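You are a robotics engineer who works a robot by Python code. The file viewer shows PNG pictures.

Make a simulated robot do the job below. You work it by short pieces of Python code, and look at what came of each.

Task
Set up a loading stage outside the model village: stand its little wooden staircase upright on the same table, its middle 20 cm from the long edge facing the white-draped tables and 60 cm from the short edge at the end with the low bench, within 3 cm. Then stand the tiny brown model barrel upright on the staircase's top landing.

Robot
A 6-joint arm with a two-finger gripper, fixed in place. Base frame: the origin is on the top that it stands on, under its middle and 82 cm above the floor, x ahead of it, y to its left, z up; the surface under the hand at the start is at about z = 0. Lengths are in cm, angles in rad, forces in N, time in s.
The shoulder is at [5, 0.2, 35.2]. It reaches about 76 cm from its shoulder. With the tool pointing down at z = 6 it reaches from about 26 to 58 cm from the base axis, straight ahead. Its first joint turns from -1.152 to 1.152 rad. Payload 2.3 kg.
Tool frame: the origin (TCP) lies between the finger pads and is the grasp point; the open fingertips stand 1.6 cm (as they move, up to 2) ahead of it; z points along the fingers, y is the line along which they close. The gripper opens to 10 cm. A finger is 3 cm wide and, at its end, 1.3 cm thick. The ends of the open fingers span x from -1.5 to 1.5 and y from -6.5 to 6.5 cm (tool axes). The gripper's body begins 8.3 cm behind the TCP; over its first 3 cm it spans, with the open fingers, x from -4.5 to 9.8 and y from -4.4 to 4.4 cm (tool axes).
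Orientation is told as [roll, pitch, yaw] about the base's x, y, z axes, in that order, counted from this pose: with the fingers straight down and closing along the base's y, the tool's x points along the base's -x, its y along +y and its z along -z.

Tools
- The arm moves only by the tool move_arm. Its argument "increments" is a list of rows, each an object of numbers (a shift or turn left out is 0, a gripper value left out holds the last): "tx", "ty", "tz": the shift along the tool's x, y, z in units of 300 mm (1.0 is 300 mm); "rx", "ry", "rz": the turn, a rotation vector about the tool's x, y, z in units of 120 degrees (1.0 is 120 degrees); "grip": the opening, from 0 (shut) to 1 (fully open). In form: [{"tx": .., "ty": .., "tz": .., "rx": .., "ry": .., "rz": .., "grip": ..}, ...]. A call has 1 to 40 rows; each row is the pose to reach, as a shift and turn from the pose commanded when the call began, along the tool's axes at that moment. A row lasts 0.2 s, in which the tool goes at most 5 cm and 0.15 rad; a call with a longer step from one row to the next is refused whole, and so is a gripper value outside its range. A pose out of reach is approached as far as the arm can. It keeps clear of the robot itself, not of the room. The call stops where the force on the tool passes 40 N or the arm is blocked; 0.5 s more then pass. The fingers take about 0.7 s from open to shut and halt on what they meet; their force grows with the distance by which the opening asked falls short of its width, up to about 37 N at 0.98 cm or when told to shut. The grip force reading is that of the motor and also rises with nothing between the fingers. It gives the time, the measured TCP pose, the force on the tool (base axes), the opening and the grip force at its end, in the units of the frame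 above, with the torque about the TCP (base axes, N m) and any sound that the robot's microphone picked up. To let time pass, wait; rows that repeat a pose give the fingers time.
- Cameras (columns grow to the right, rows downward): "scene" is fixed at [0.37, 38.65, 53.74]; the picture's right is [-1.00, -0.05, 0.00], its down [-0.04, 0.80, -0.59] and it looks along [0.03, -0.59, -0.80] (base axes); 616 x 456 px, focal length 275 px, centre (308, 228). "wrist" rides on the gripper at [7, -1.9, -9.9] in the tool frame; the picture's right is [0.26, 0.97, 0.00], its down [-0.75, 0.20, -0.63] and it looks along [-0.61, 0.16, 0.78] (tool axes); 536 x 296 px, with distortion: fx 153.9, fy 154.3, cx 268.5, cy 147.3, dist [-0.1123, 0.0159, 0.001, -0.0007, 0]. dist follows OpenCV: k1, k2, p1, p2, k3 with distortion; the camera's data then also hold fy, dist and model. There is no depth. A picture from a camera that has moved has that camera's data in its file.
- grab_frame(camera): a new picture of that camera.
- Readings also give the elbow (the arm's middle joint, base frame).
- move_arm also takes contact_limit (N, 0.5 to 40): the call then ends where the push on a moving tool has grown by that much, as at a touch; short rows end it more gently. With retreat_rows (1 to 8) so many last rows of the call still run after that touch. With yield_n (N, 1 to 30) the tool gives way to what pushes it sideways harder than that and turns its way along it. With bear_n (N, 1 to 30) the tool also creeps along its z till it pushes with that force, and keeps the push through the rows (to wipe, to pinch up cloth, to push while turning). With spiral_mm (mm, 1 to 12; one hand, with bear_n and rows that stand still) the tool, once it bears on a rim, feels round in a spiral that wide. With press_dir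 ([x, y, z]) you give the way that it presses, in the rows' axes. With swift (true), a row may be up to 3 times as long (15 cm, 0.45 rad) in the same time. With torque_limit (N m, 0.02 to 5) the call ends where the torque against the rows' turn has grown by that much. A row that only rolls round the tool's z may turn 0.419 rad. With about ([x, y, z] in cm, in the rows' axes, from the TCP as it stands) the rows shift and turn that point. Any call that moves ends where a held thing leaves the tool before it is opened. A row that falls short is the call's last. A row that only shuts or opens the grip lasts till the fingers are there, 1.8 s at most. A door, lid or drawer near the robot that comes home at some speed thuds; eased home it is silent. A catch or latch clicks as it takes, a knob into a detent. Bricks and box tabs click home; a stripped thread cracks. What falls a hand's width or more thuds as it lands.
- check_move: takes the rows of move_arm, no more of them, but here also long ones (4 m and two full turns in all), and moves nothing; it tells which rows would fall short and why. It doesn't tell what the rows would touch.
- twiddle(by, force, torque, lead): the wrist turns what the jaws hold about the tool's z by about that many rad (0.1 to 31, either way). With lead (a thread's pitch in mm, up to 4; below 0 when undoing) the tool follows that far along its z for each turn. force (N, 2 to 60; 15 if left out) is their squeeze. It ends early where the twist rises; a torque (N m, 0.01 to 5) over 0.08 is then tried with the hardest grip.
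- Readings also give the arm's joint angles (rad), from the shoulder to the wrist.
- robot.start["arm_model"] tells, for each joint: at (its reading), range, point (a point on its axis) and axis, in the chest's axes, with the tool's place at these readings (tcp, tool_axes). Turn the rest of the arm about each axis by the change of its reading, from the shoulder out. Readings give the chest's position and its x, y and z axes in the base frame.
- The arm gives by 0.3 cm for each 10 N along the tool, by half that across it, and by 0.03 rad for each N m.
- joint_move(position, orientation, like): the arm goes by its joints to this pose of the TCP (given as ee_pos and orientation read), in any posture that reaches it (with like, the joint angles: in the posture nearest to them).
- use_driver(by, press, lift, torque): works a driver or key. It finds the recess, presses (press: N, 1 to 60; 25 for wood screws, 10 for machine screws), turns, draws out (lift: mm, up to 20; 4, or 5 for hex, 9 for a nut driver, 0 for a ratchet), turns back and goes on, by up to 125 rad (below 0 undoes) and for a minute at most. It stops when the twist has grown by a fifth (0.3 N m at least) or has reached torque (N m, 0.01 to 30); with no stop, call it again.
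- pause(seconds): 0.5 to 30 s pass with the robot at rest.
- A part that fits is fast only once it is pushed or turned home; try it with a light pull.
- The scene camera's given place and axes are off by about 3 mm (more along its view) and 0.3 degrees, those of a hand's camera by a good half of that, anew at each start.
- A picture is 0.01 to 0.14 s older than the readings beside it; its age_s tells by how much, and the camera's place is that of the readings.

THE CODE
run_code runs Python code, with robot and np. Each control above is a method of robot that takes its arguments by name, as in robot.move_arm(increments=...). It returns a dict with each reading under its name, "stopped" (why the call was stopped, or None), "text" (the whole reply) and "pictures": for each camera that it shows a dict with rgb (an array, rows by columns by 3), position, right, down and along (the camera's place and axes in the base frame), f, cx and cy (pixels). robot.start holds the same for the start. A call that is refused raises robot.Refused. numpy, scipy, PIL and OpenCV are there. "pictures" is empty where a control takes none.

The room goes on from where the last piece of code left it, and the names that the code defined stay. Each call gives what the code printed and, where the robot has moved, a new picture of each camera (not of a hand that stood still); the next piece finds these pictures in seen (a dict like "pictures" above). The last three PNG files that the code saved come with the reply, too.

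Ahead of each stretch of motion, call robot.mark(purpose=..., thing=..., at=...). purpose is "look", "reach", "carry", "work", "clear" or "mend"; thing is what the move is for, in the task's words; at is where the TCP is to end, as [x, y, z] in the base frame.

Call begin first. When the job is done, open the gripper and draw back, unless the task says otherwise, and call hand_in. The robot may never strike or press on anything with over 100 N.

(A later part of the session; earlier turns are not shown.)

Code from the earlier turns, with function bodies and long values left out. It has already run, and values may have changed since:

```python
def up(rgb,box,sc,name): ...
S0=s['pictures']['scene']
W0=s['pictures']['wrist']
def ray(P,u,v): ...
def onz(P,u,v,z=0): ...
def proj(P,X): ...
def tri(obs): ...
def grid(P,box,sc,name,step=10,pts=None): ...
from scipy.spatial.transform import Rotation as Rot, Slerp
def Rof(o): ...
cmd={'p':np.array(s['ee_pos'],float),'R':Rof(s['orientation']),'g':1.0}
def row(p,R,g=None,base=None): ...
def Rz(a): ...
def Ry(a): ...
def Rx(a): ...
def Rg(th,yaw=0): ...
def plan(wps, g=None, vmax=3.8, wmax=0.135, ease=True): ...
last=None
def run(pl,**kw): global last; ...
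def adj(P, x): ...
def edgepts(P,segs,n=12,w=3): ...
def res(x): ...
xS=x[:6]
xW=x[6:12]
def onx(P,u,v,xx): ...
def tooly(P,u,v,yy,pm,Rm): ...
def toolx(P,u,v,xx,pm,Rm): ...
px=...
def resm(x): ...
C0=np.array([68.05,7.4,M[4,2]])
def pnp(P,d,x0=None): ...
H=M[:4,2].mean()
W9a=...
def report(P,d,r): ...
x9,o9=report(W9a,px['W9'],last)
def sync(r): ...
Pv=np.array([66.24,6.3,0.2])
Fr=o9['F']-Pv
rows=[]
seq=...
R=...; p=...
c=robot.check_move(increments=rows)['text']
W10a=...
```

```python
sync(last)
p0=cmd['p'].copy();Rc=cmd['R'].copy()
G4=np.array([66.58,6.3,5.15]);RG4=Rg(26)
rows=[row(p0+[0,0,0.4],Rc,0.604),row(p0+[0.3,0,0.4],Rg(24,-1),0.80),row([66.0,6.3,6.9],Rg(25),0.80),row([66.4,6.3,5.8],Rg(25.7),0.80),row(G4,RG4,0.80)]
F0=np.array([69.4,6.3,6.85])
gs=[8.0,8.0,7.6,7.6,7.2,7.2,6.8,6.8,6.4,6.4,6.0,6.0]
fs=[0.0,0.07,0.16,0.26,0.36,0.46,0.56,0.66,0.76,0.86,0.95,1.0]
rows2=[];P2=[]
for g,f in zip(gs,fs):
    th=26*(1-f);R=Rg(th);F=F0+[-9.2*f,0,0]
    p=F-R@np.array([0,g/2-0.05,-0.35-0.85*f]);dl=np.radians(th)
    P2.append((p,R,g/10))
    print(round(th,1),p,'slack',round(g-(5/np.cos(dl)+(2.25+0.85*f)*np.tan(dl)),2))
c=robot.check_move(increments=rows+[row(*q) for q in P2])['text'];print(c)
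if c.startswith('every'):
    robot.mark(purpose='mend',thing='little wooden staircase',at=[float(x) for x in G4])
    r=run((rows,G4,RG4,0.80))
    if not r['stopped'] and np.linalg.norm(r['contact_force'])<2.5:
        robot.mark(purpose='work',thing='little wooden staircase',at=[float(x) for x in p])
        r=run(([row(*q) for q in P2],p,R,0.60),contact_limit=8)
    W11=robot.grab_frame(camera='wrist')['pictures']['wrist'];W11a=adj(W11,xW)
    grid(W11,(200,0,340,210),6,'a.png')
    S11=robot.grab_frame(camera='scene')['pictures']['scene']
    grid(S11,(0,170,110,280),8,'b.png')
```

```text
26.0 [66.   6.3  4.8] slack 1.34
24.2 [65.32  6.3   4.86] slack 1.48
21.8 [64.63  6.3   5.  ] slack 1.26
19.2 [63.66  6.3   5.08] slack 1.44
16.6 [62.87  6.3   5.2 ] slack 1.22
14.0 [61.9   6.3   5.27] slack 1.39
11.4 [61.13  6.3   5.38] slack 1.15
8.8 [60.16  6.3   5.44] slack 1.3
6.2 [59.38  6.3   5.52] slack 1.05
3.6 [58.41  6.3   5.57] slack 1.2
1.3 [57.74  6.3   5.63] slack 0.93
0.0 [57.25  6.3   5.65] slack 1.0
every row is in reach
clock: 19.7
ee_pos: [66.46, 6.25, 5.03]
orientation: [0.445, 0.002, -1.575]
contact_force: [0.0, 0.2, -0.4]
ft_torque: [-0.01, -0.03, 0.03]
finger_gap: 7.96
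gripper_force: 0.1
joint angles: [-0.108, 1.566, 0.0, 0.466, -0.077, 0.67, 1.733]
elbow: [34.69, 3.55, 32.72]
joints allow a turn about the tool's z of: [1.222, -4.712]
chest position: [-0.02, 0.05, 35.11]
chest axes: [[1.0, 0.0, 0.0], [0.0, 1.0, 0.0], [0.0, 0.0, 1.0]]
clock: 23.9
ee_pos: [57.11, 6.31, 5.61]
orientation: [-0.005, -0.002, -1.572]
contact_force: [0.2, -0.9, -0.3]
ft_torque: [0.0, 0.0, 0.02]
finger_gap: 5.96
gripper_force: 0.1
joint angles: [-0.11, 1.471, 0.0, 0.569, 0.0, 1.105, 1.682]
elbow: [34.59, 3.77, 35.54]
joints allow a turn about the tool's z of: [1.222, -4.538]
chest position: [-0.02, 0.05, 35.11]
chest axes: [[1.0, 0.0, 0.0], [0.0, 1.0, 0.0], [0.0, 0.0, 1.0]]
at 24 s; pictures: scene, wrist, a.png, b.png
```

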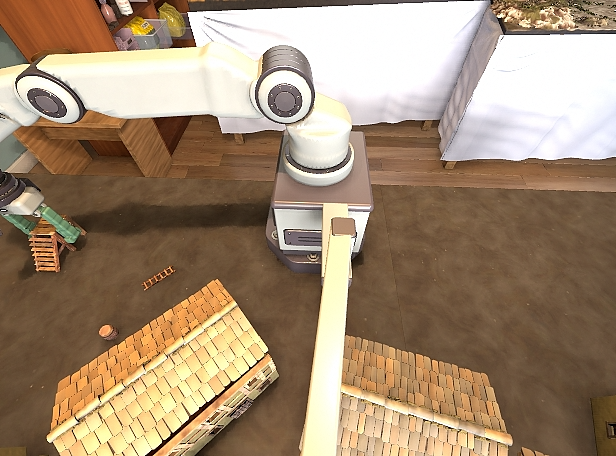

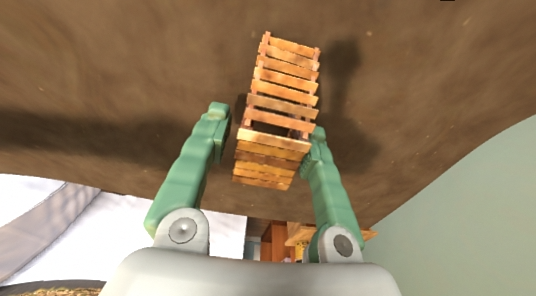

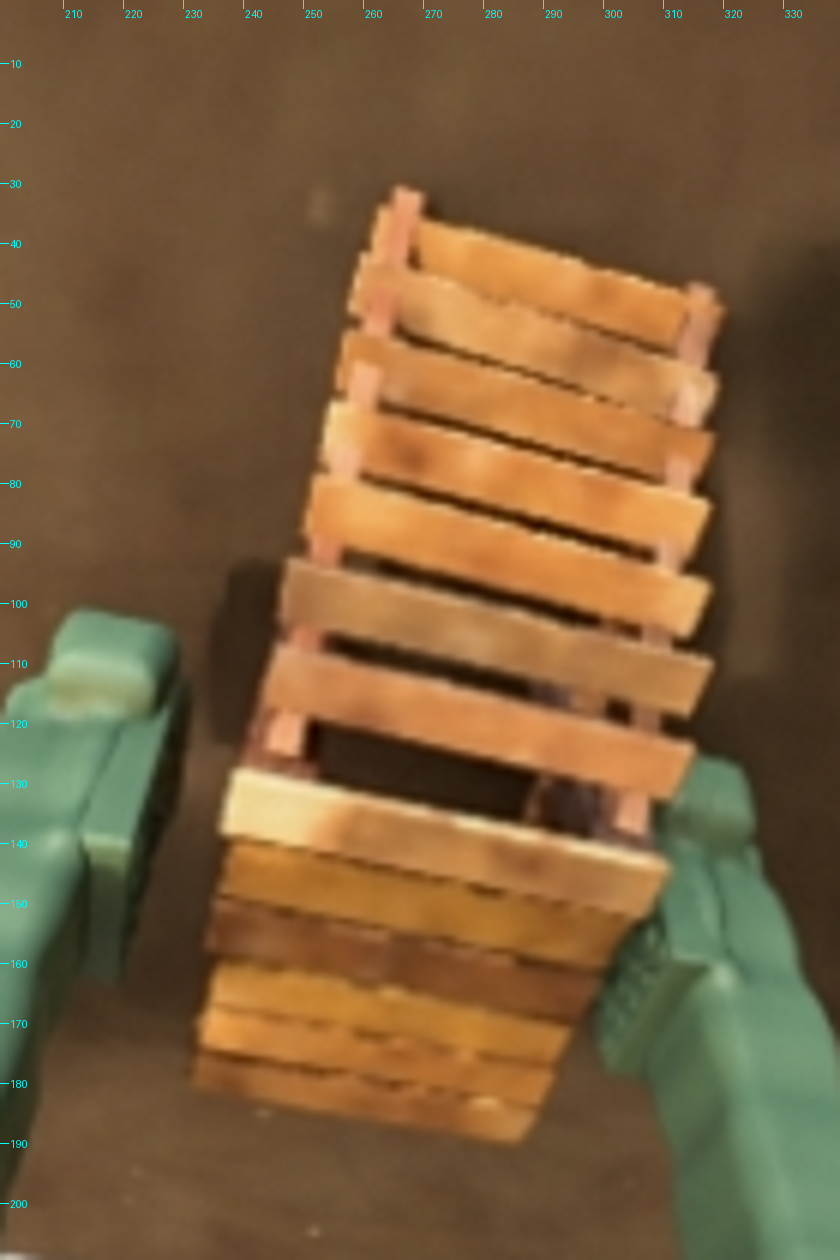

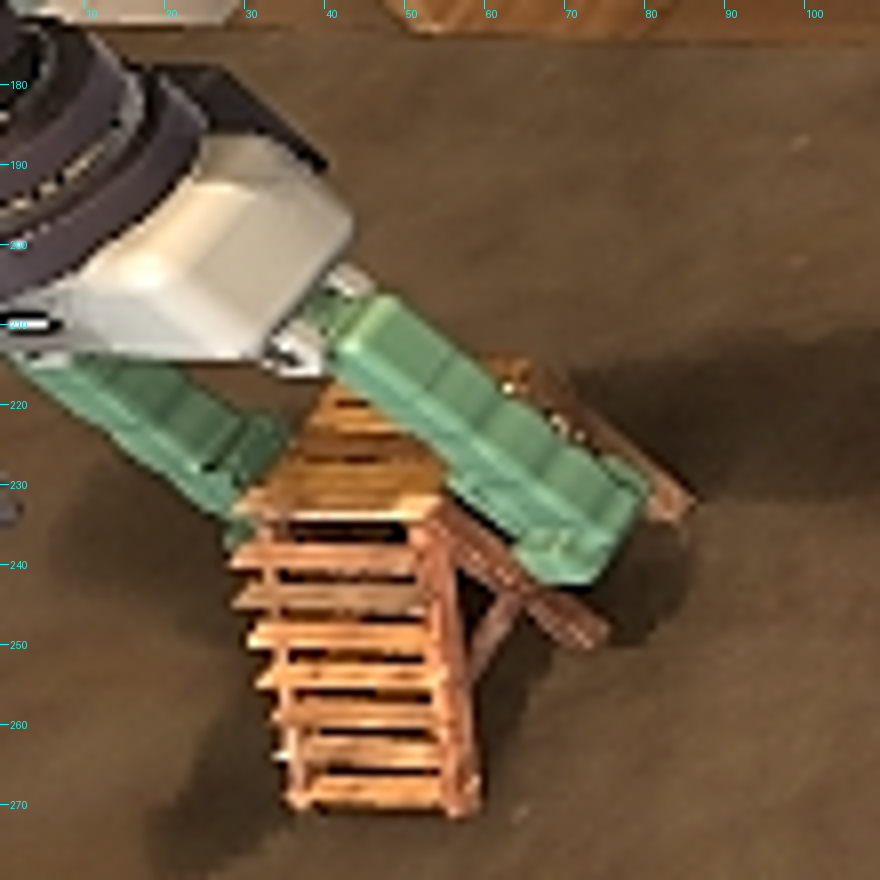

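```python
px['W11']=dict(bn=(231.3,180.5),bf=(286,189.7),ff=(311,142.7),fn=(238.3,127.5),s1=(315.3,123.3),s7f=(320,50),s7n=(262.5,34))
x11,o11=report(W11a,px['W11'],last)
sync(last)
G5=cmd['p']+[0.45,0,0];R5=cmd['R'].copy()
rows=[row(G5,R5,0.54),row(G5,R5,0.49),row(G5,R5,0.435),row(G5,R5,0.435)]
robot.mark(purpose='reach',thing='little wooden staircase',at=[float(x) for x in G5])
r=run((rows,G5,R5,0.435))
W12=robot.grab_frame(camera='wrist')['pictures']['wrist'];W12a=adj(W12,xW)
grid(W12,(200,0,340,210),6,'a.png')
```

```text
rot [ 0.05  0.25 -0.15] base centre [57.53  7.66  0.19] err 0.36
   F [60.    6.45  6.76] tool [ 0.14  2.89 -1.16]
   N [55.02  6.46  6.18] tool [ 0.15 -2.09 -0.56]
   post3 [55.01  7.26  3.5 ] tool [ 0.95 -2.09  2.12]
   footnear [55.    7.26  0.2 ] tool [ 0.96 -2.09  5.42]
   footfar [59.68  7.25  0.18] tool [0.96 2.59 5.41]
clock: 25.2
ee_pos: [57.79, 6.32, 5.55]
orientation: [-0.005, -0.002, -1.572]
contact_force: [0.3, -0.1, -0.4]
mean force: [-0.05, -0.05, 0.13]
ft_torque: [0.0, -0.04, 0.01]
finger_gap: 5.04
gripper_force: 19.0
joint angles: [-0.11, 1.511, 0.0, 0.478, 0.0, 1.157, 1.682]
elbow: [34.38, 3.85, 34.63]
joints allow a turn about the tool's z of: [1.222, -4.538]
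chest position: [-0.02, 0.05, 35.11]
chest axes: [[1.0, 0.0, 0.0], [0.0, 1.0, 0.0], [0.0, 0.0, 1.0]]
at 25 s; pictures: scene, wrist, a.png
```

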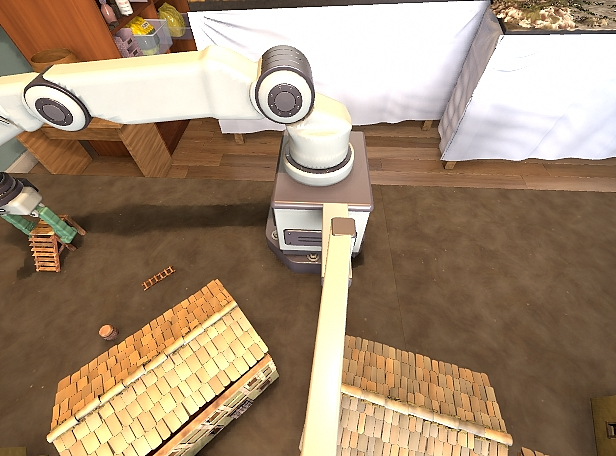

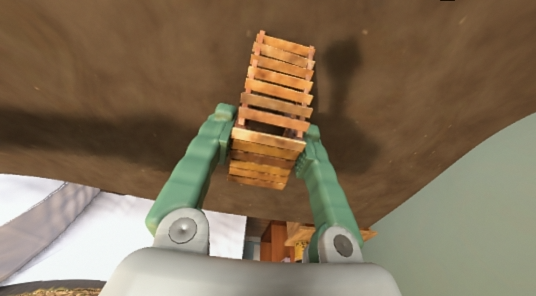

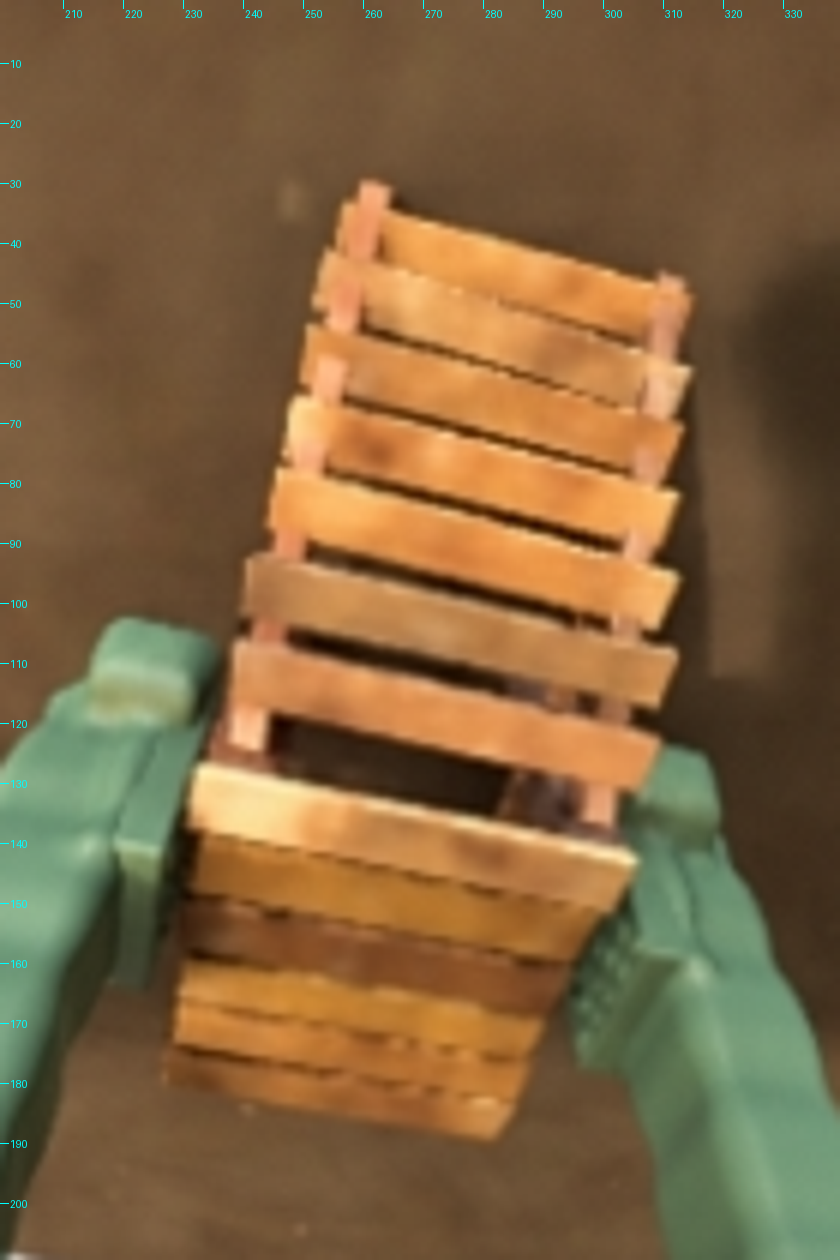

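```python
px['W12']=dict(bn=(226.7,180),bf=(282,189.3),ff=(305.7,141.7),fn=(232,126.7),s1=(309.7,122),s7f=(315,48),s7n=(257,33.3))
x12,o12=report(W12a,px['W12'],last)
sync(last);ZG=cmd['p'][2]
mid_off=x12[3:5]+[0,0.1]-cmd['p'][:2];print('middle - TCP',mid_off)
T=np.array([29.75,2.9])-mid_off
Rv=cmd['R'].copy()
pl=plan([([57.2,6.25,ZG+2.2],Rv),([53,5.5,ZG+4.2],Rv),([34,2.1,ZG+4.2],Rv),([T[0]+0.4,T[1],ZG+2.6],Rv),([T[0],T[1],ZG+1.0],Rv)],vmax=2.8)
c=robot.check_move(increments=pl[0])['text'];print(T,len(pl[0]),c)
if c.startswith('every'):
    robot.mark(purpose='carry',thing='little wooden staircase',at=[float(T[0]),float(T[1]),float(ZG)])
    r=run(pl)
    W13=robot.grab_frame(camera='wrist')['pictures']['wrist'];W13a=adj(W13,xW)
    grid(W13,(200,0,340,210),6,'a.png')
```

```text
rot [-0.06  0.2   0.43] base centre [57.45  7.67  0.22] err 0.46
   F [59.94  6.49  6.79] tool [ 0.17  2.14 -1.25]
   N [54.95  6.45  6.2 ] tool [ 0.13 -2.84 -0.64]
   post3 [54.94  7.25  3.52] tool [ 0.93 -2.84  2.04]
   footnear [54.93  7.25  0.22] tool [ 0.93 -2.84  5.34]
   footfar [59.61  7.28  0.21] tool [0.97 1.84 5.33]
middle - TCP [-0.34  1.45]
[30.09  1.45] 14 every row is in reach
clock: 28.5
ee_pos: [29.74, 1.54, 6.45]
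orientation: [-0.005, -0.002, -1.572]
contact_force: [0.4, 0.3, -0.7]
ft_torque: [-0.02, -0.01, -0.02]
finger_gap: 5.04
gripper_force: 19.1
joint angles: [-0.051, 0.876, 0.0, 2.353, -0.003, -0.082, 1.627]
elbow: [29.23, 1.66, 52.24]
joints allow a turn about the tool's z of: [1.396, -4.712]
chest position: [-0.02, 0.05, 35.11]
chest axes: [[1.0, 0.0, 0.0], [0.0, 1.0, 0.0], [0.0, 0.0, 1.0]]
at 28 s; pictures: scene, wrist, a.png
```

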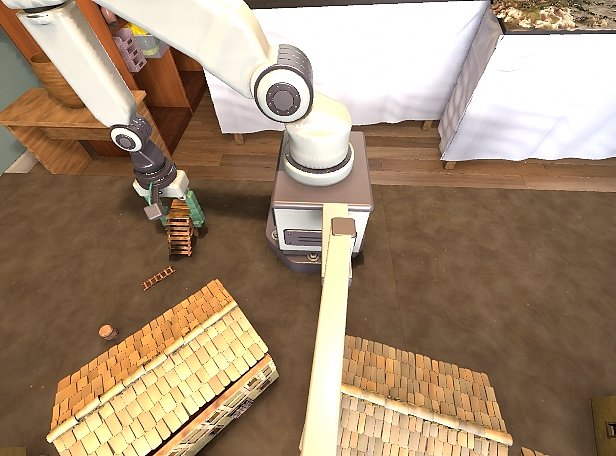

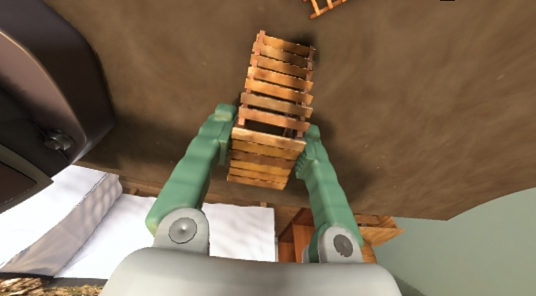

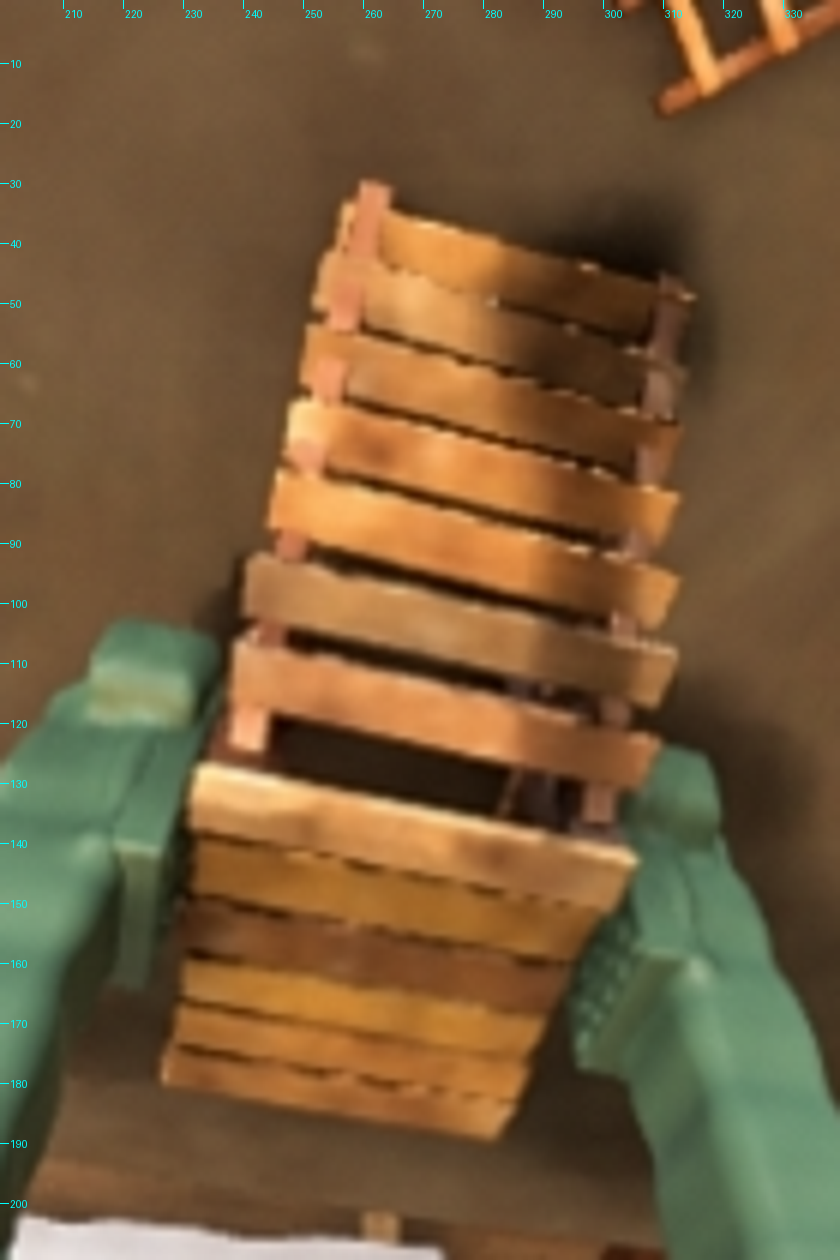

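```python
sync(last);p0=cmd['p'].copy();Rv=cmd['R'].copy()
rows=[row(p0+[0,-0.05,-d],Rv) for d in (0.35,0.6,0.75,0.9,1.0,1.1,1.2,1.3)]
r=run((rows,p0+[0,-0.05,-1.3],Rv,0.435),contact_limit=2.5)
W14=robot.grab_frame(camera='wrist')['pictures']['wrist'];W14a=adj(W14,xW)
grid(W14,(200,0,340,210),5,'a.png')
# house beside the barrel
grid(W0,(395,0,536,200),5,'b.png')
grid(S0,(30,265,290,456),4,'c.png')
```

```text
clock: 30.3
ee_pos: [29.84, 1.49, 5.56]
orientation: [-0.005, -0.002, -1.572]
contact_force: [0.6, 0.2, 0.6]
ft_torque: [-0.02, -0.01, -0.02]
finger_gap: 5.04
gripper_force: 19.4
joint angles: [-0.047, 0.911, 0.0, 2.342, -0.003, -0.106, 1.623]
elbow: [30.06, 1.77, 51.23]
joints allow a turn about the tool's z of: [1.396, -4.712]
chest position: [-0.02, 0.05, 35.11]
chest axes: [[1.0, 0.0, 0.0], [0.0, 1.0, 0.0], [0.0, 0.0, 1.0]]
stopped in row 7: the force on the tool changed by as much as was asked; the commanded pose now lies on the row's line, as far along as the tool got
at 30 s; pictures: scene, wrist, a.png, b.png, c.png
```

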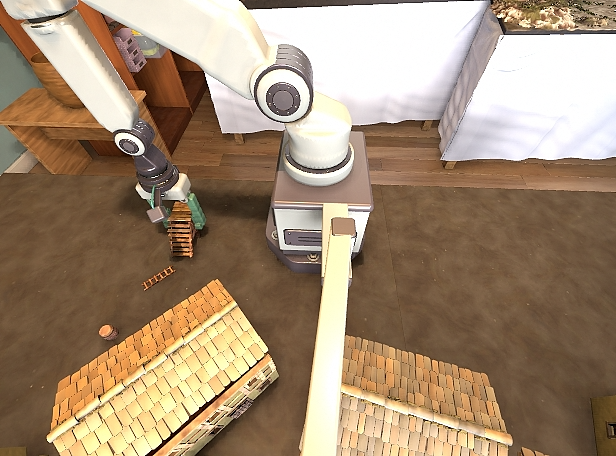

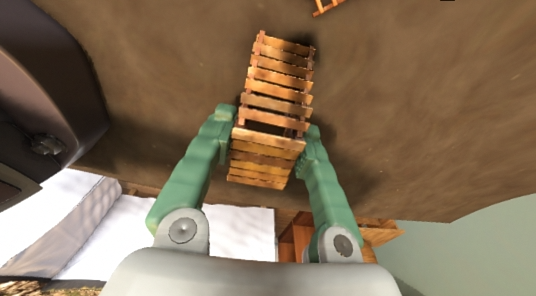

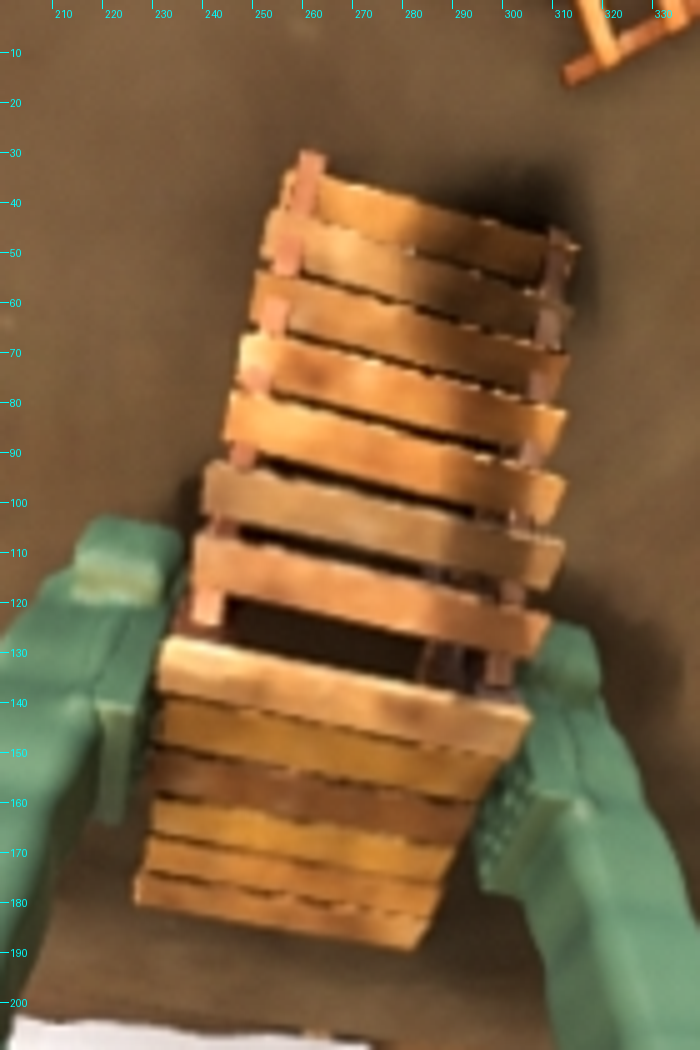

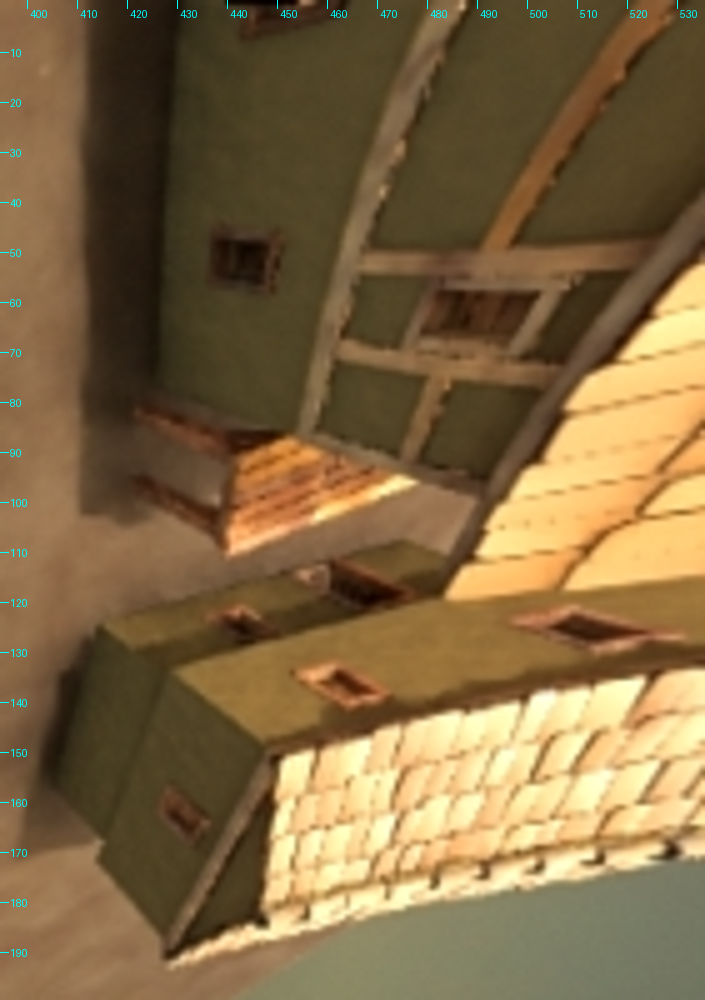

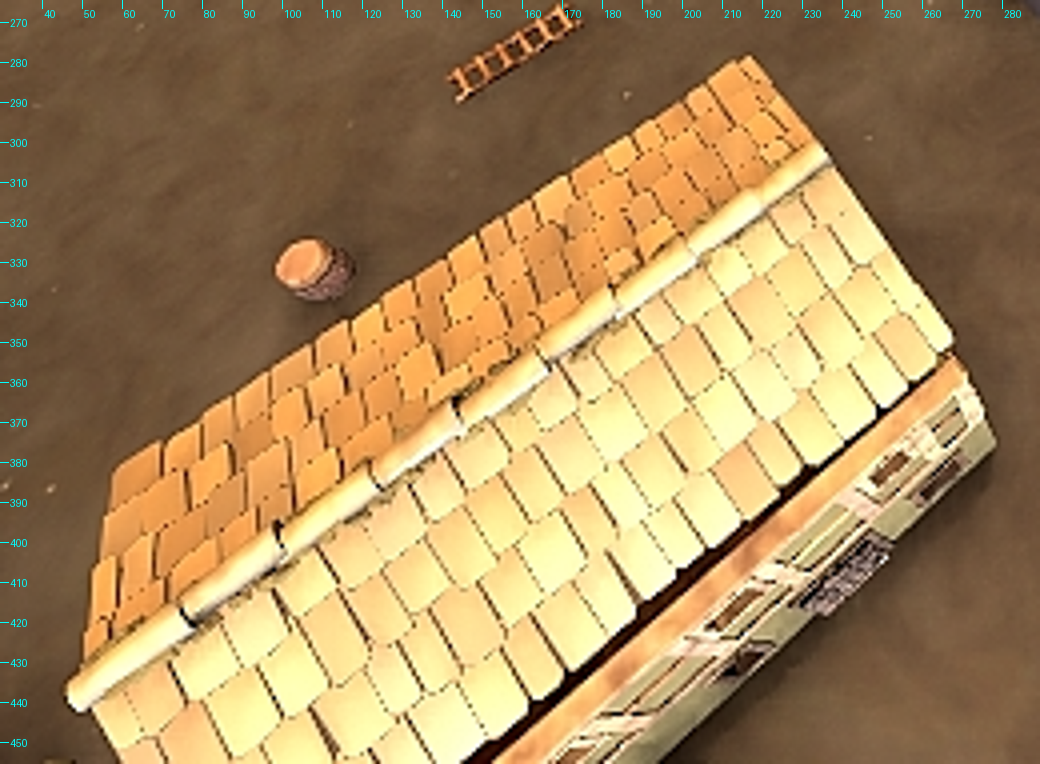

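```python
S0a=adj(S0,xS);W0a=adj(W0,xW)
print('wall base',onz(W0a,426.5,78,0.2),onz(W0a,430,2,0.2))
print('eave far corner',tri([(S0a,57.5,382),(W0a,483.5,119)]))
for z in (16,18,20,22): print(z,onz(S0a,57.5,382,z),onz(S0a,216,278.5,z),'|',onz(W0a,483.5,119,z),onz(W0a,535,52,z))
print('porch posts',onz(W0a,421.5,81,0.2),onz(W0a,421,96,0.2))
for z in (4,5,6,7): print(z,onz(W0a,441.5,89,z),onz(W0a,440,110,z),onz(W0a,478,96,z))
print('tower',onz(W0a,414,125,0.2),onz(W0a,406,155,0.2))
print('barrel',tri([(S0a,105,330.2),(W0a,373.7,103.8)]))
for uv in [(98.3,332),(112.5,328),(106.5,324),(103.5,336.5)]: print(onz(S0a,*uv,2.85))
grid(W0,(410,65,490,125),14,'a.png')
```

```text
wall base [28.48 36.54  0.2 ] [18.1  26.11  0.2 ]
eave far corner (array([31.21, 34.94, 15.35]), [0.02, 0.02])
16 [30.66 35.   16.  ] [14.89 20.56 16.  ] | [31.24 33.69 16.  ] [24.71 28.12 16.  ]
18 [29.06 35.18 18.  ] [14.11 21.51 18.  ] | [31.27 29.76 18.  ] [25.51 24.85 18.  ]
20 [27.45 35.37 20.  ] [13.34 22.46 20.  ] | [31.31 25.84 20.  ] [26.3  21.57 20.  ]
22 [25.84 35.56 22.  ] [12.57 23.41 22.  ] | [31.34 21.92 22.  ] [27.1 18.3 22. ]
porch posts [29.47 35.83  0.2 ] [32.32 38.67  0.2 ]
4 [29.3  37.88  4.  ] [33.11 42.19  4.  ] [27.48 48.53  4.  ]
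5 [29.38 36.58  5.  ] [33.06 40.74  5.  ] [27.62 46.86  5.  ]
6 [29.45 35.28  6.  ] [33.  39.3  6. ] [27.76 45.2   6.  ]
7 [29.53 33.98  7.  ] [32.95 37.85  7.  ] [27.9  43.54  7.  ]
tower [39.44 43.54  0.2 ] [49.03 50.28  0.2 ]
barrel (array([37.49, 25.39,  2.93]), [0.04, 0.04])
[38.55 25.73  2.85]
[36.33 24.92  2.85]
[37.76 24.26  2.85]
[37.24 26.45  2.85]
at 30 s; pictures: a.png
```

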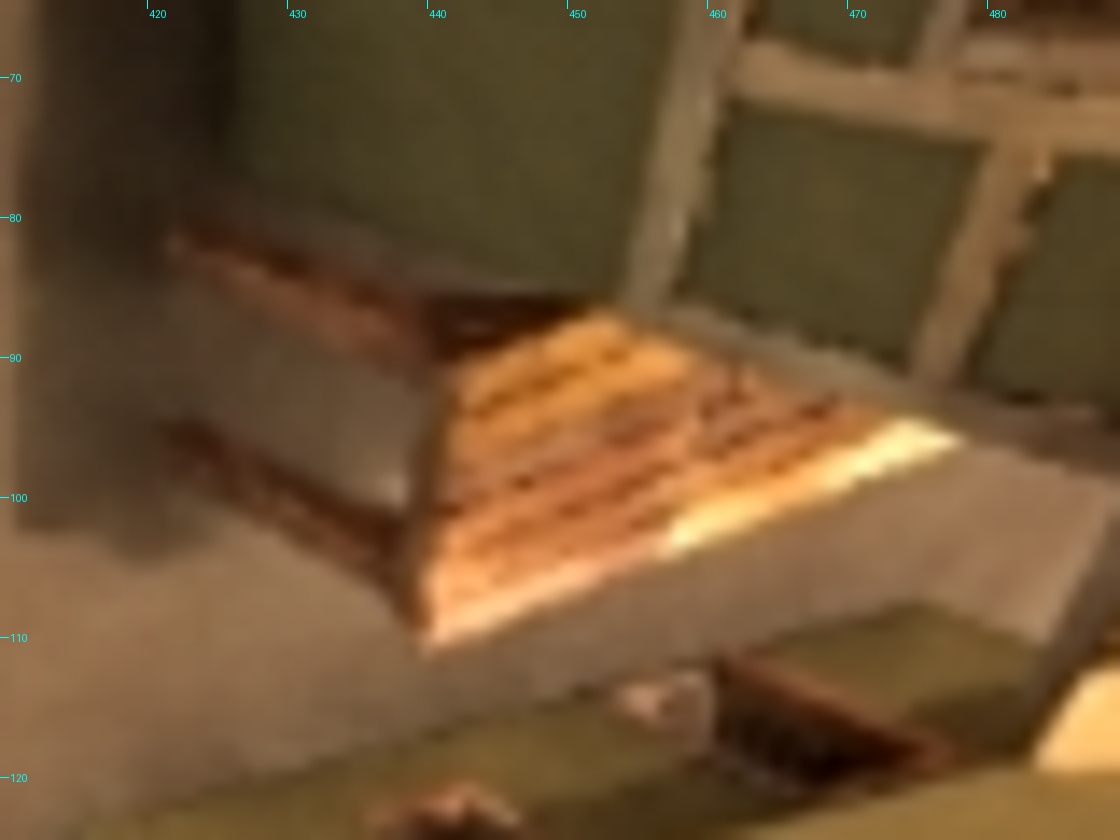

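```python
sync(last);p0=cmd['p'].copy();Rv=cmd['R'].copy()
rows=[row(p0,Rv,0.56),row(p0+[0,0,0.1],Rv,0.72),row(p0+[0,0,1.5],Rv,0.72),row(p0+[0,0,3.6],Rv,0.72)]
RB=Rg(0,-35);B=np.array([37.5,25.4,2.25])
base=dict(cmd)
cmd.update(p=p0+[0,0,3.6])
pl=plan([(p0+[0.6,1.5,6.0],Rg(0,-2)),([34.5,13,11.8],Rg(0,-18)),([37.2,23.5,9.5],Rg(0,-33)),(B+[0,0,4.5],RB)],vmax=3.2)
# re-express the planned rows from the present pose
ps=[(cmd['p']+cmd['R']@np.array([q['tx'],q['ty'],q['tz']])*30,cmd['R']@Rot.from_rotvec(np.array([q['rx'],q['ry'],q['rz']])*np.radians(120)).as_matrix()) for q in pl[0]]
cmd.update(base)
rest=[row(p,R,0.72 if i<3 else 0.50) for i,(p,R) in enumerate(ps)]
c=robot.check_move(increments=rows+rest)['text'];print(len(rows+rest),c)
if c.startswith('every'):
    robot.mark(purpose='clear',thing='little wooden staircase',at=[float(x) for x in p0+[0,0,3.6]])
    r=run((rows,p0+[0,0,3.6],Rv,0.72))
    if not r['stopped']:
        robot.mark(purpose='reach',thing='tiny brown model barrel',at=[float(x) for x in B])
        r=run(([row(p,R,0.72 if i<3 else 0.50) for i,(p,R) in enumerate(ps)],ps[-1][0],ps[-1][1],0.50))
    W15=robot.grab_frame(camera='wrist')['pictures']['wrist'];W15a=adj(W15,xW)
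    S15=robot.grab_frame(camera='scene')['pictures']['scene']
    grid(W15,(210,40,340,170),7,'a.png',pts=proj(W15a,[[37.5,25.4,2.85],[37.5,25.4,0.1]]))
    grid(S15,(140,180,230,300),8,'b.png')
```

```text
15 every row is in reach
clock: 31.8
ee_pos: [29.84, 1.46, 9.4]
orientation: [-0.005, -0.002, -1.572]
contact_force: [0.6, 0.6, 0.6]
ft_torque: [0.02, 0.0, 0.0]
finger_gap: 7.17
gripper_force: 0.0
joint angles: [-0.047, 0.759, 0.0, 2.382, -0.002, 0.007, 1.621]
elbow: [27.28, 1.4, 54.85]
joints allow a turn about the tool's z of: [4.189, -6.283]
chest position: [-0.02, 0.05, 35.11]
chest axes: [[1.0, 0.0, 0.0], [0.0, 1.0, 0.0], [0.0, 0.0, 1.0]]
clock: 34.5
ee_pos: [37.64, 25.37, 6.9]
orientation: [-0.002, -0.002, -2.184]
contact_force: [0.2, -0.3, 0.1]
ft_torque: [-0.04, -0.02, -0.01]
finger_gap: 4.94
gripper_force: 0.1
joint angles: [-0.593, 1.026, 0.0, 1.628, 0.003, 0.49, 2.772]
elbow: [26.27, 18.08, 48.52]
joints allow a turn about the tool's z of: [0.175, -5.76]
chest position: [-0.02, 0.05, 35.11]
chest axes: [[1.0, 0.0, 0.0], [0.0, 1.0, 0.0], [0.0, 0.0, 1.0]]
at 34 s; pictures: scene, wrist, a.png, b.png
```

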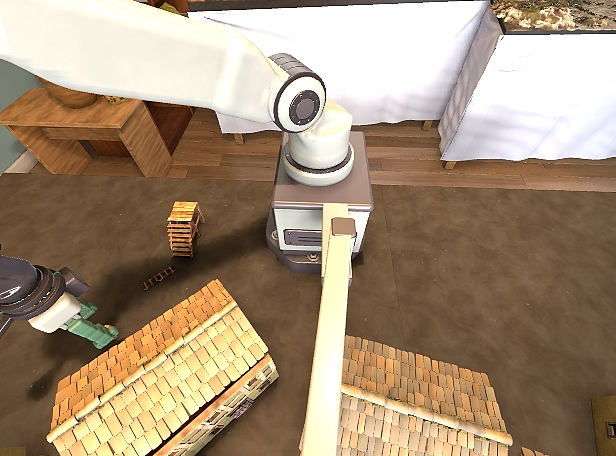

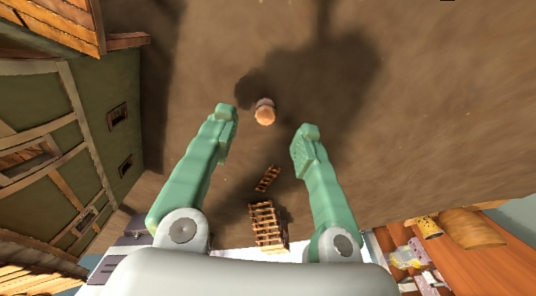

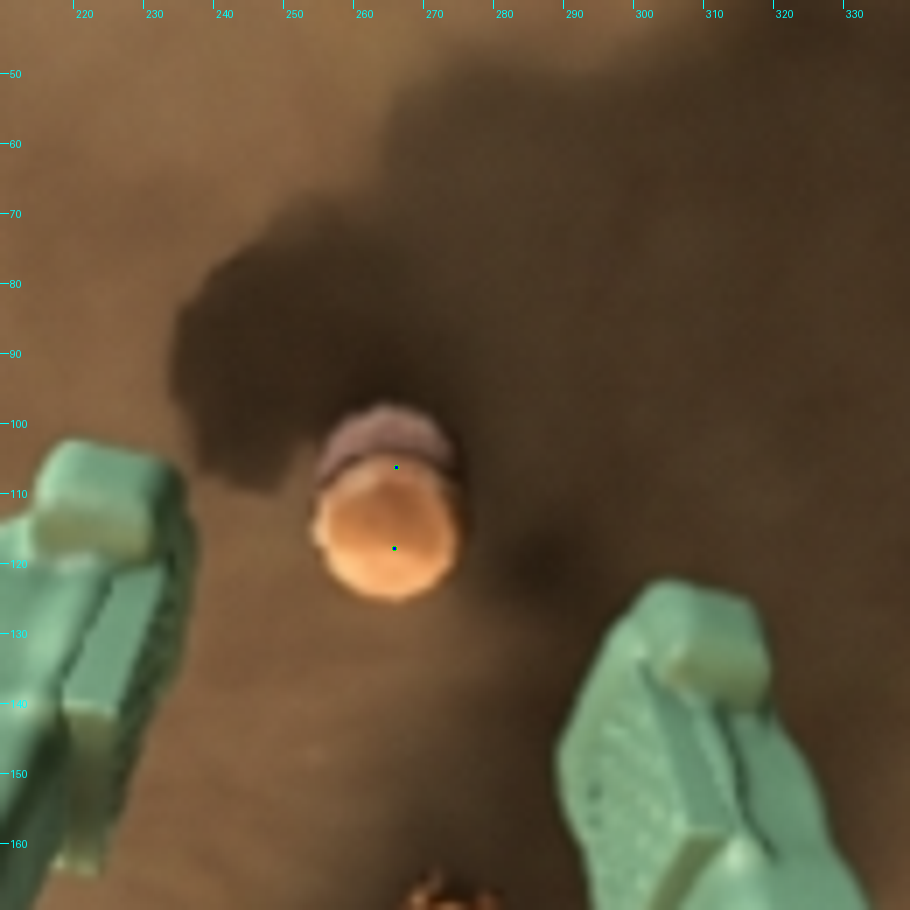

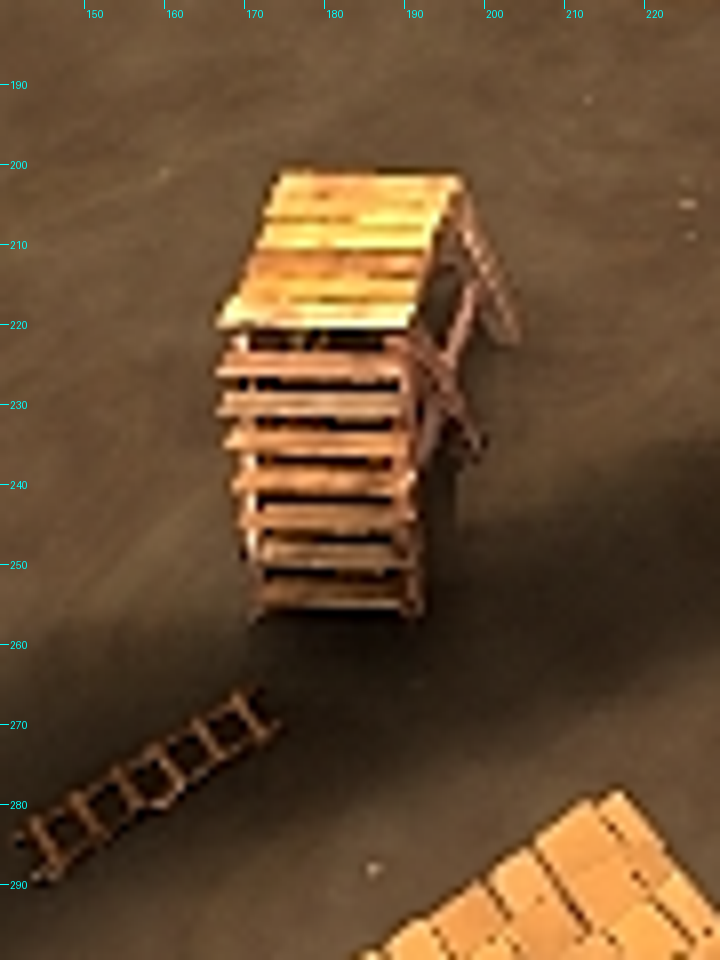

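```python
bt,e=tri([(S0a,105,330.2),(W0a,373.7,103.8),(W15a,264.8,116.2)]);print(bt,e)
for z in (2.5,2.7,2.9): print(z,onz(W15a,264.8,116.2,z),np.linalg.norm(onz(W15a,254.3,115,z)-onz(W15a,275,116.5,z)))
S15a=adj(S15,xS)
LC=np.array([onz(S15a,*uv,6.75) for uv in [(174.5,201),(197.3,201.5),(190.8,220.5),(166.7,220.3)]]);print(LC,LC.mean(0))
print('stair feet',onz(S15a,171.5,257,0.2),onz(S15a,191.5,256.7,0.2))
sync(last)
bc=onz(W15a,264.8,116.2,2.7)
B=np.array([bc[0],bc[1],2.3]);RB=cmd['R'].copy()
rows=[row(B+[0,0,d],RB) for d in (3.4,2.0,1.0,0.4,0.0)]
r=run((rows,B,RB,0.50))
W16=robot.grab_frame(camera='wrist')['pictures']['wrist'];W16a=adj(W16,xW)
grid(W16,(200,70,340,190),7,'a.png',pts=proj(W16a,[[*bc[:2],2.7],[*bc[:2],0.1]]))
```

```text
[37.49 25.48  2.84] [0.11, 0.05, 0.12]
2.5 [37.39 25.44  2.5 ] 2.0952891438588495
2.7 [37.43 25.53  2.7 ] 2.065385415690362
2.9 [37.47 25.63  2.9 ] 2.035481687521875
[[32.74 -2.7   6.75]
 [27.47 -2.79  6.75]
 [27.3   2.75  6.75]
 [32.55  2.94  6.75]] [30.01  0.05  6.75]
stair feet [32.28  8.28  0.2 ] [27.81  8.    0.2 ]
clock: 35.7
ee_pos: [37.45, 25.56, 2.2]
orientation: [-0.003, 0.0, -2.182]
contact_force: [-0.9, -0.6, 0.7]
ft_torque: [0.01, -0.02, -0.03]
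finger_gap: 4.94
gripper_force: 0.1
joint angles: [-0.597, 1.155, 0.0, 1.571, 0.005, 0.415, 2.772]
elbow: [27.59, 18.71, 44.77]
joints allow a turn about the tool's z of: [0.175, -5.76]
chest position: [-0.02, 0.05, 35.11]
chest axes: [[1.0, 0.0, 0.0], [0.0, 1.0, 0.0], [0.0, 0.0, 1.0]]
at 36 s; pictures: scene, wrist, a.png
```

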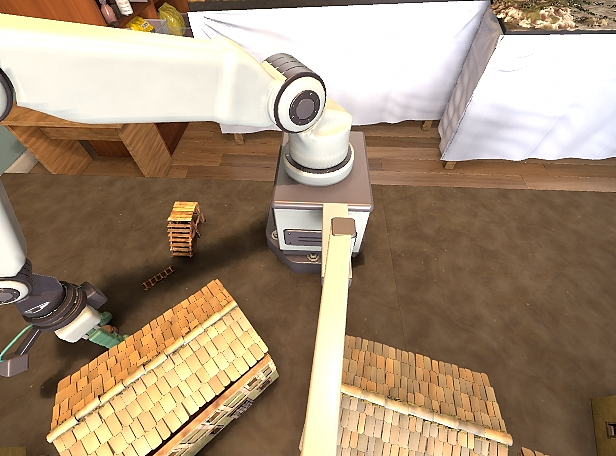

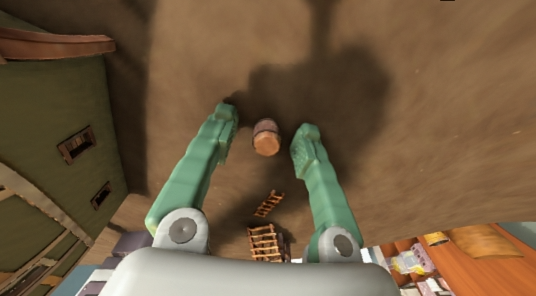

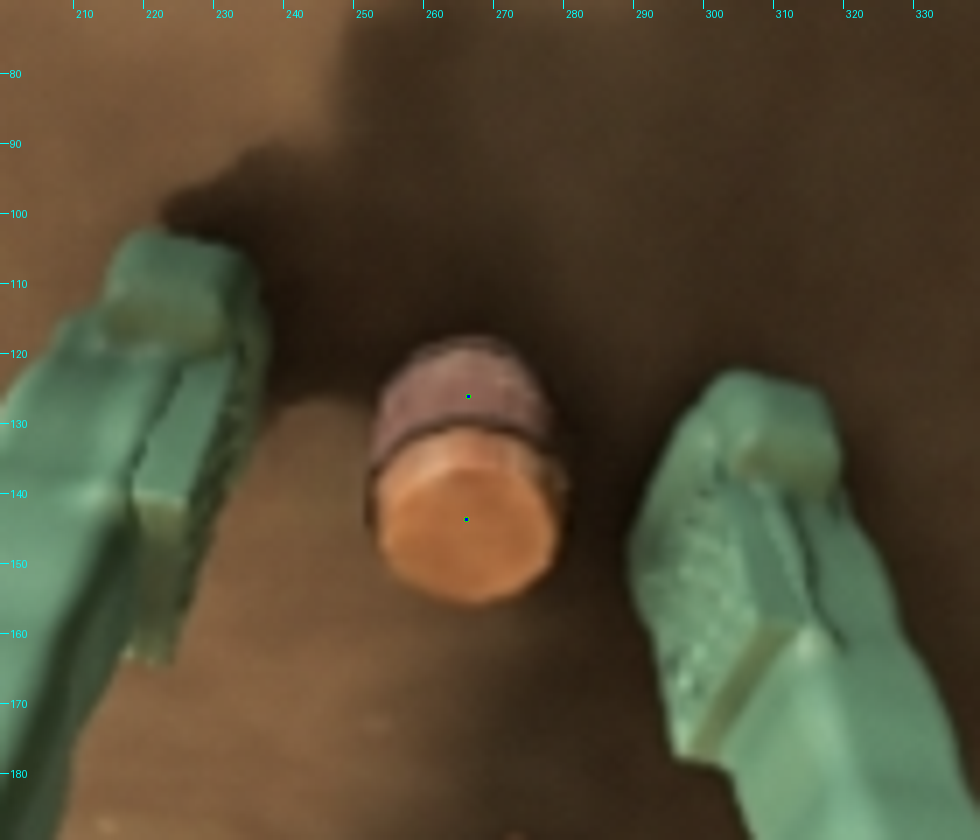

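```python
print(tri([(W15a,264.8,116.2),(W16a,266.4,146),(S0a,105,330.2)]))
rows=[row(B,RB,g) for g in (0.37,0.29,0.24,0.18,0.18)]
r=run((rows,B,RB,0.18))
W17=robot.grab_frame(camera='wrist')['pictures']['wrist'];W17a=adj(W17,xW)
grid(W17,(200,70,340,190),7,'a.png',pts=proj(W17a,[[*bc[:2],2.7],[*bc[:2],0.1]]))
```

```text
(array([37.45, 25.47,  2.86]), [0.13, 0.03, 0.11])
clock: 37.7
ee_pos: [37.45, 25.56, 2.19]
orientation: [-0.002, 0.0, -2.182]
contact_force: [-0.3, 0.7, -0.5]
mean force: [0.03, -0.02, -0.14]
ft_torque: [-0.01, 0.0, 0.03]
finger_gap: 2.19
gripper_force: 9.8
joint angles: [-0.597, 1.155, 0.0, 1.573, 0.005, 0.415, 2.772]
elbow: [27.59, 18.71, 44.77]
joints allow a turn about the tool's z of: [0.175, -5.76]
chest position: [-0.02, 0.05, 35.11]
chest axes: [[1.0, 0.0, 0.0], [0.0, 1.0, 0.0], [0.0, 0.0, 1.0]]
at 38 s; pictures: scene, wrist, a.png
```

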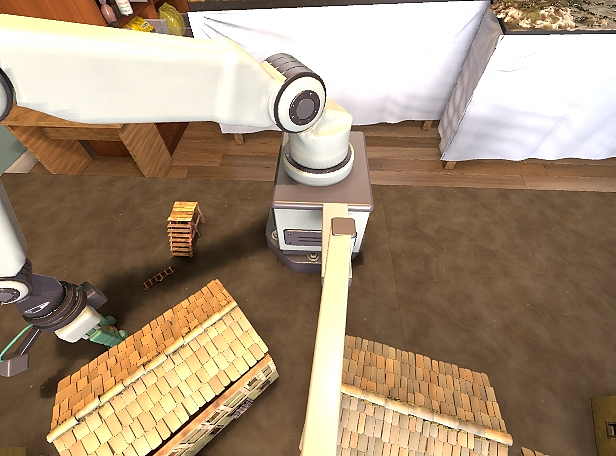

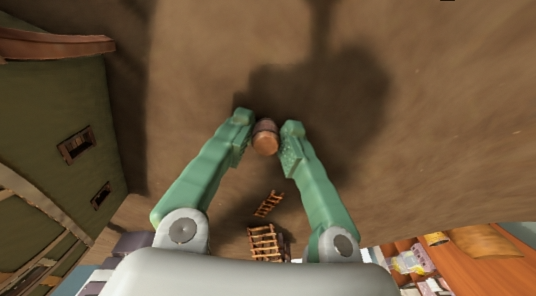

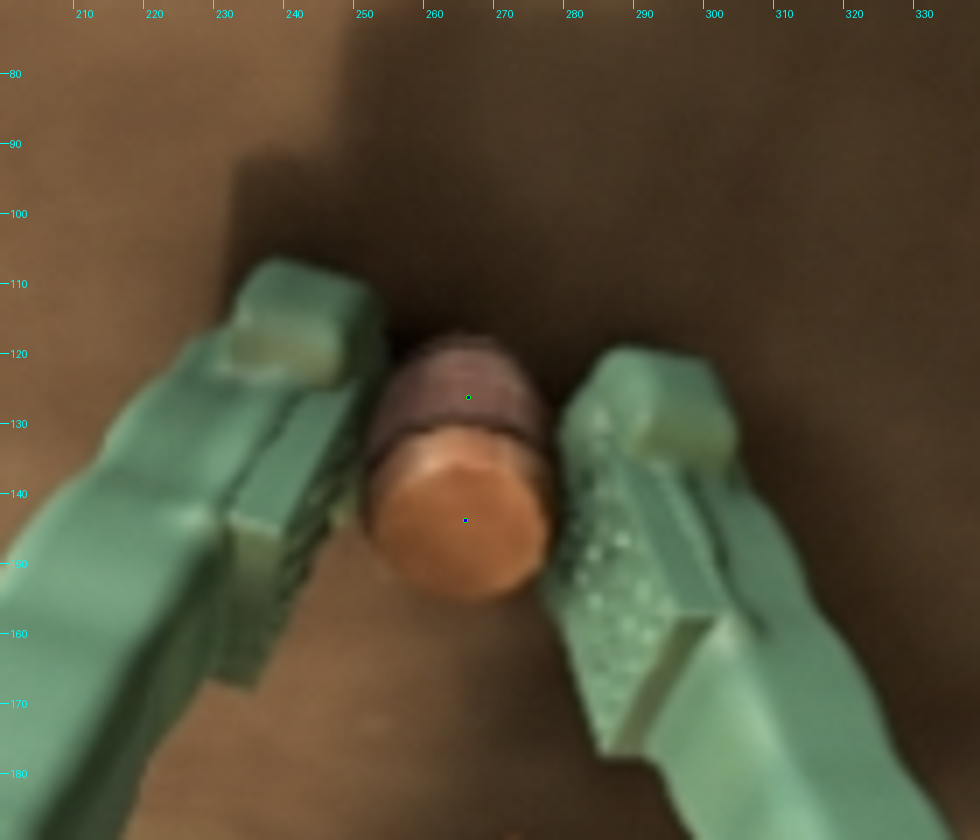

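```python
sync(last);b0=cmd['p'].copy()
LD=np.array([29.9,0.2,b0[2]+6.6]);RL=Rg(0,0)
pl=plan([(b0+[0,-0.2,2.0],Rg(0,-35)),([36.6,21.5,8.5],Rg(0,-30)),([33.2,10.5,12.3],Rg(0,-15)),([30.3,1.5,12.0],Rg(0,-2)),(LD+[0,0,1.3],RL)],vmax=2.8)
c=robot.check_move(increments=pl[0])['text'];print(len(pl[0]),c)
if c.startswith('every'):
    robot.mark(purpose='carry',thing='tiny brown model barrel',at=[float(x) for x in LD])
    r=run(pl)
    W18=robot.grab_frame(camera='wrist')['pictures']['wrist'];W18a=adj(W18,xW)
    S18=robot.grab_frame(camera='scene')['pictures']['scene']
    grid(W18,(200,50,340,190),7,'a.png',pts=proj(W18a,[[*q[:2],6.75] for q in LC]))
    grid(S18,(140,160,230,270),8,'b.png')
```

```text
14 every row is in reach
clock: 41.1
ee_pos: [29.79, 0.21, 10.0]
orientation: [0.004, 0.001, -1.571]
contact_force: [-0.5, 0.1, 0.3]
ft_torque: [-0.02, 0.0, -0.03]
finger_gap: 2.19
gripper_force: 10.1
joint angles: [-0.009, 0.73, 0.0, 2.4, -0.023, 0.009, 1.602]
elbow: [26.61, 0.35, 55.31]
joints allow a turn about the tool's z of: [2.967, -5.585]
chest position: [-0.02, 0.05, 35.11]
chest axes: [[1.0, 0.0, 0.0], [0.0, 1.0, 0.0], [0.0, 0.0, 1.0]]
at 41 s; pictures: scene, wrist, a.png, b.png
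```

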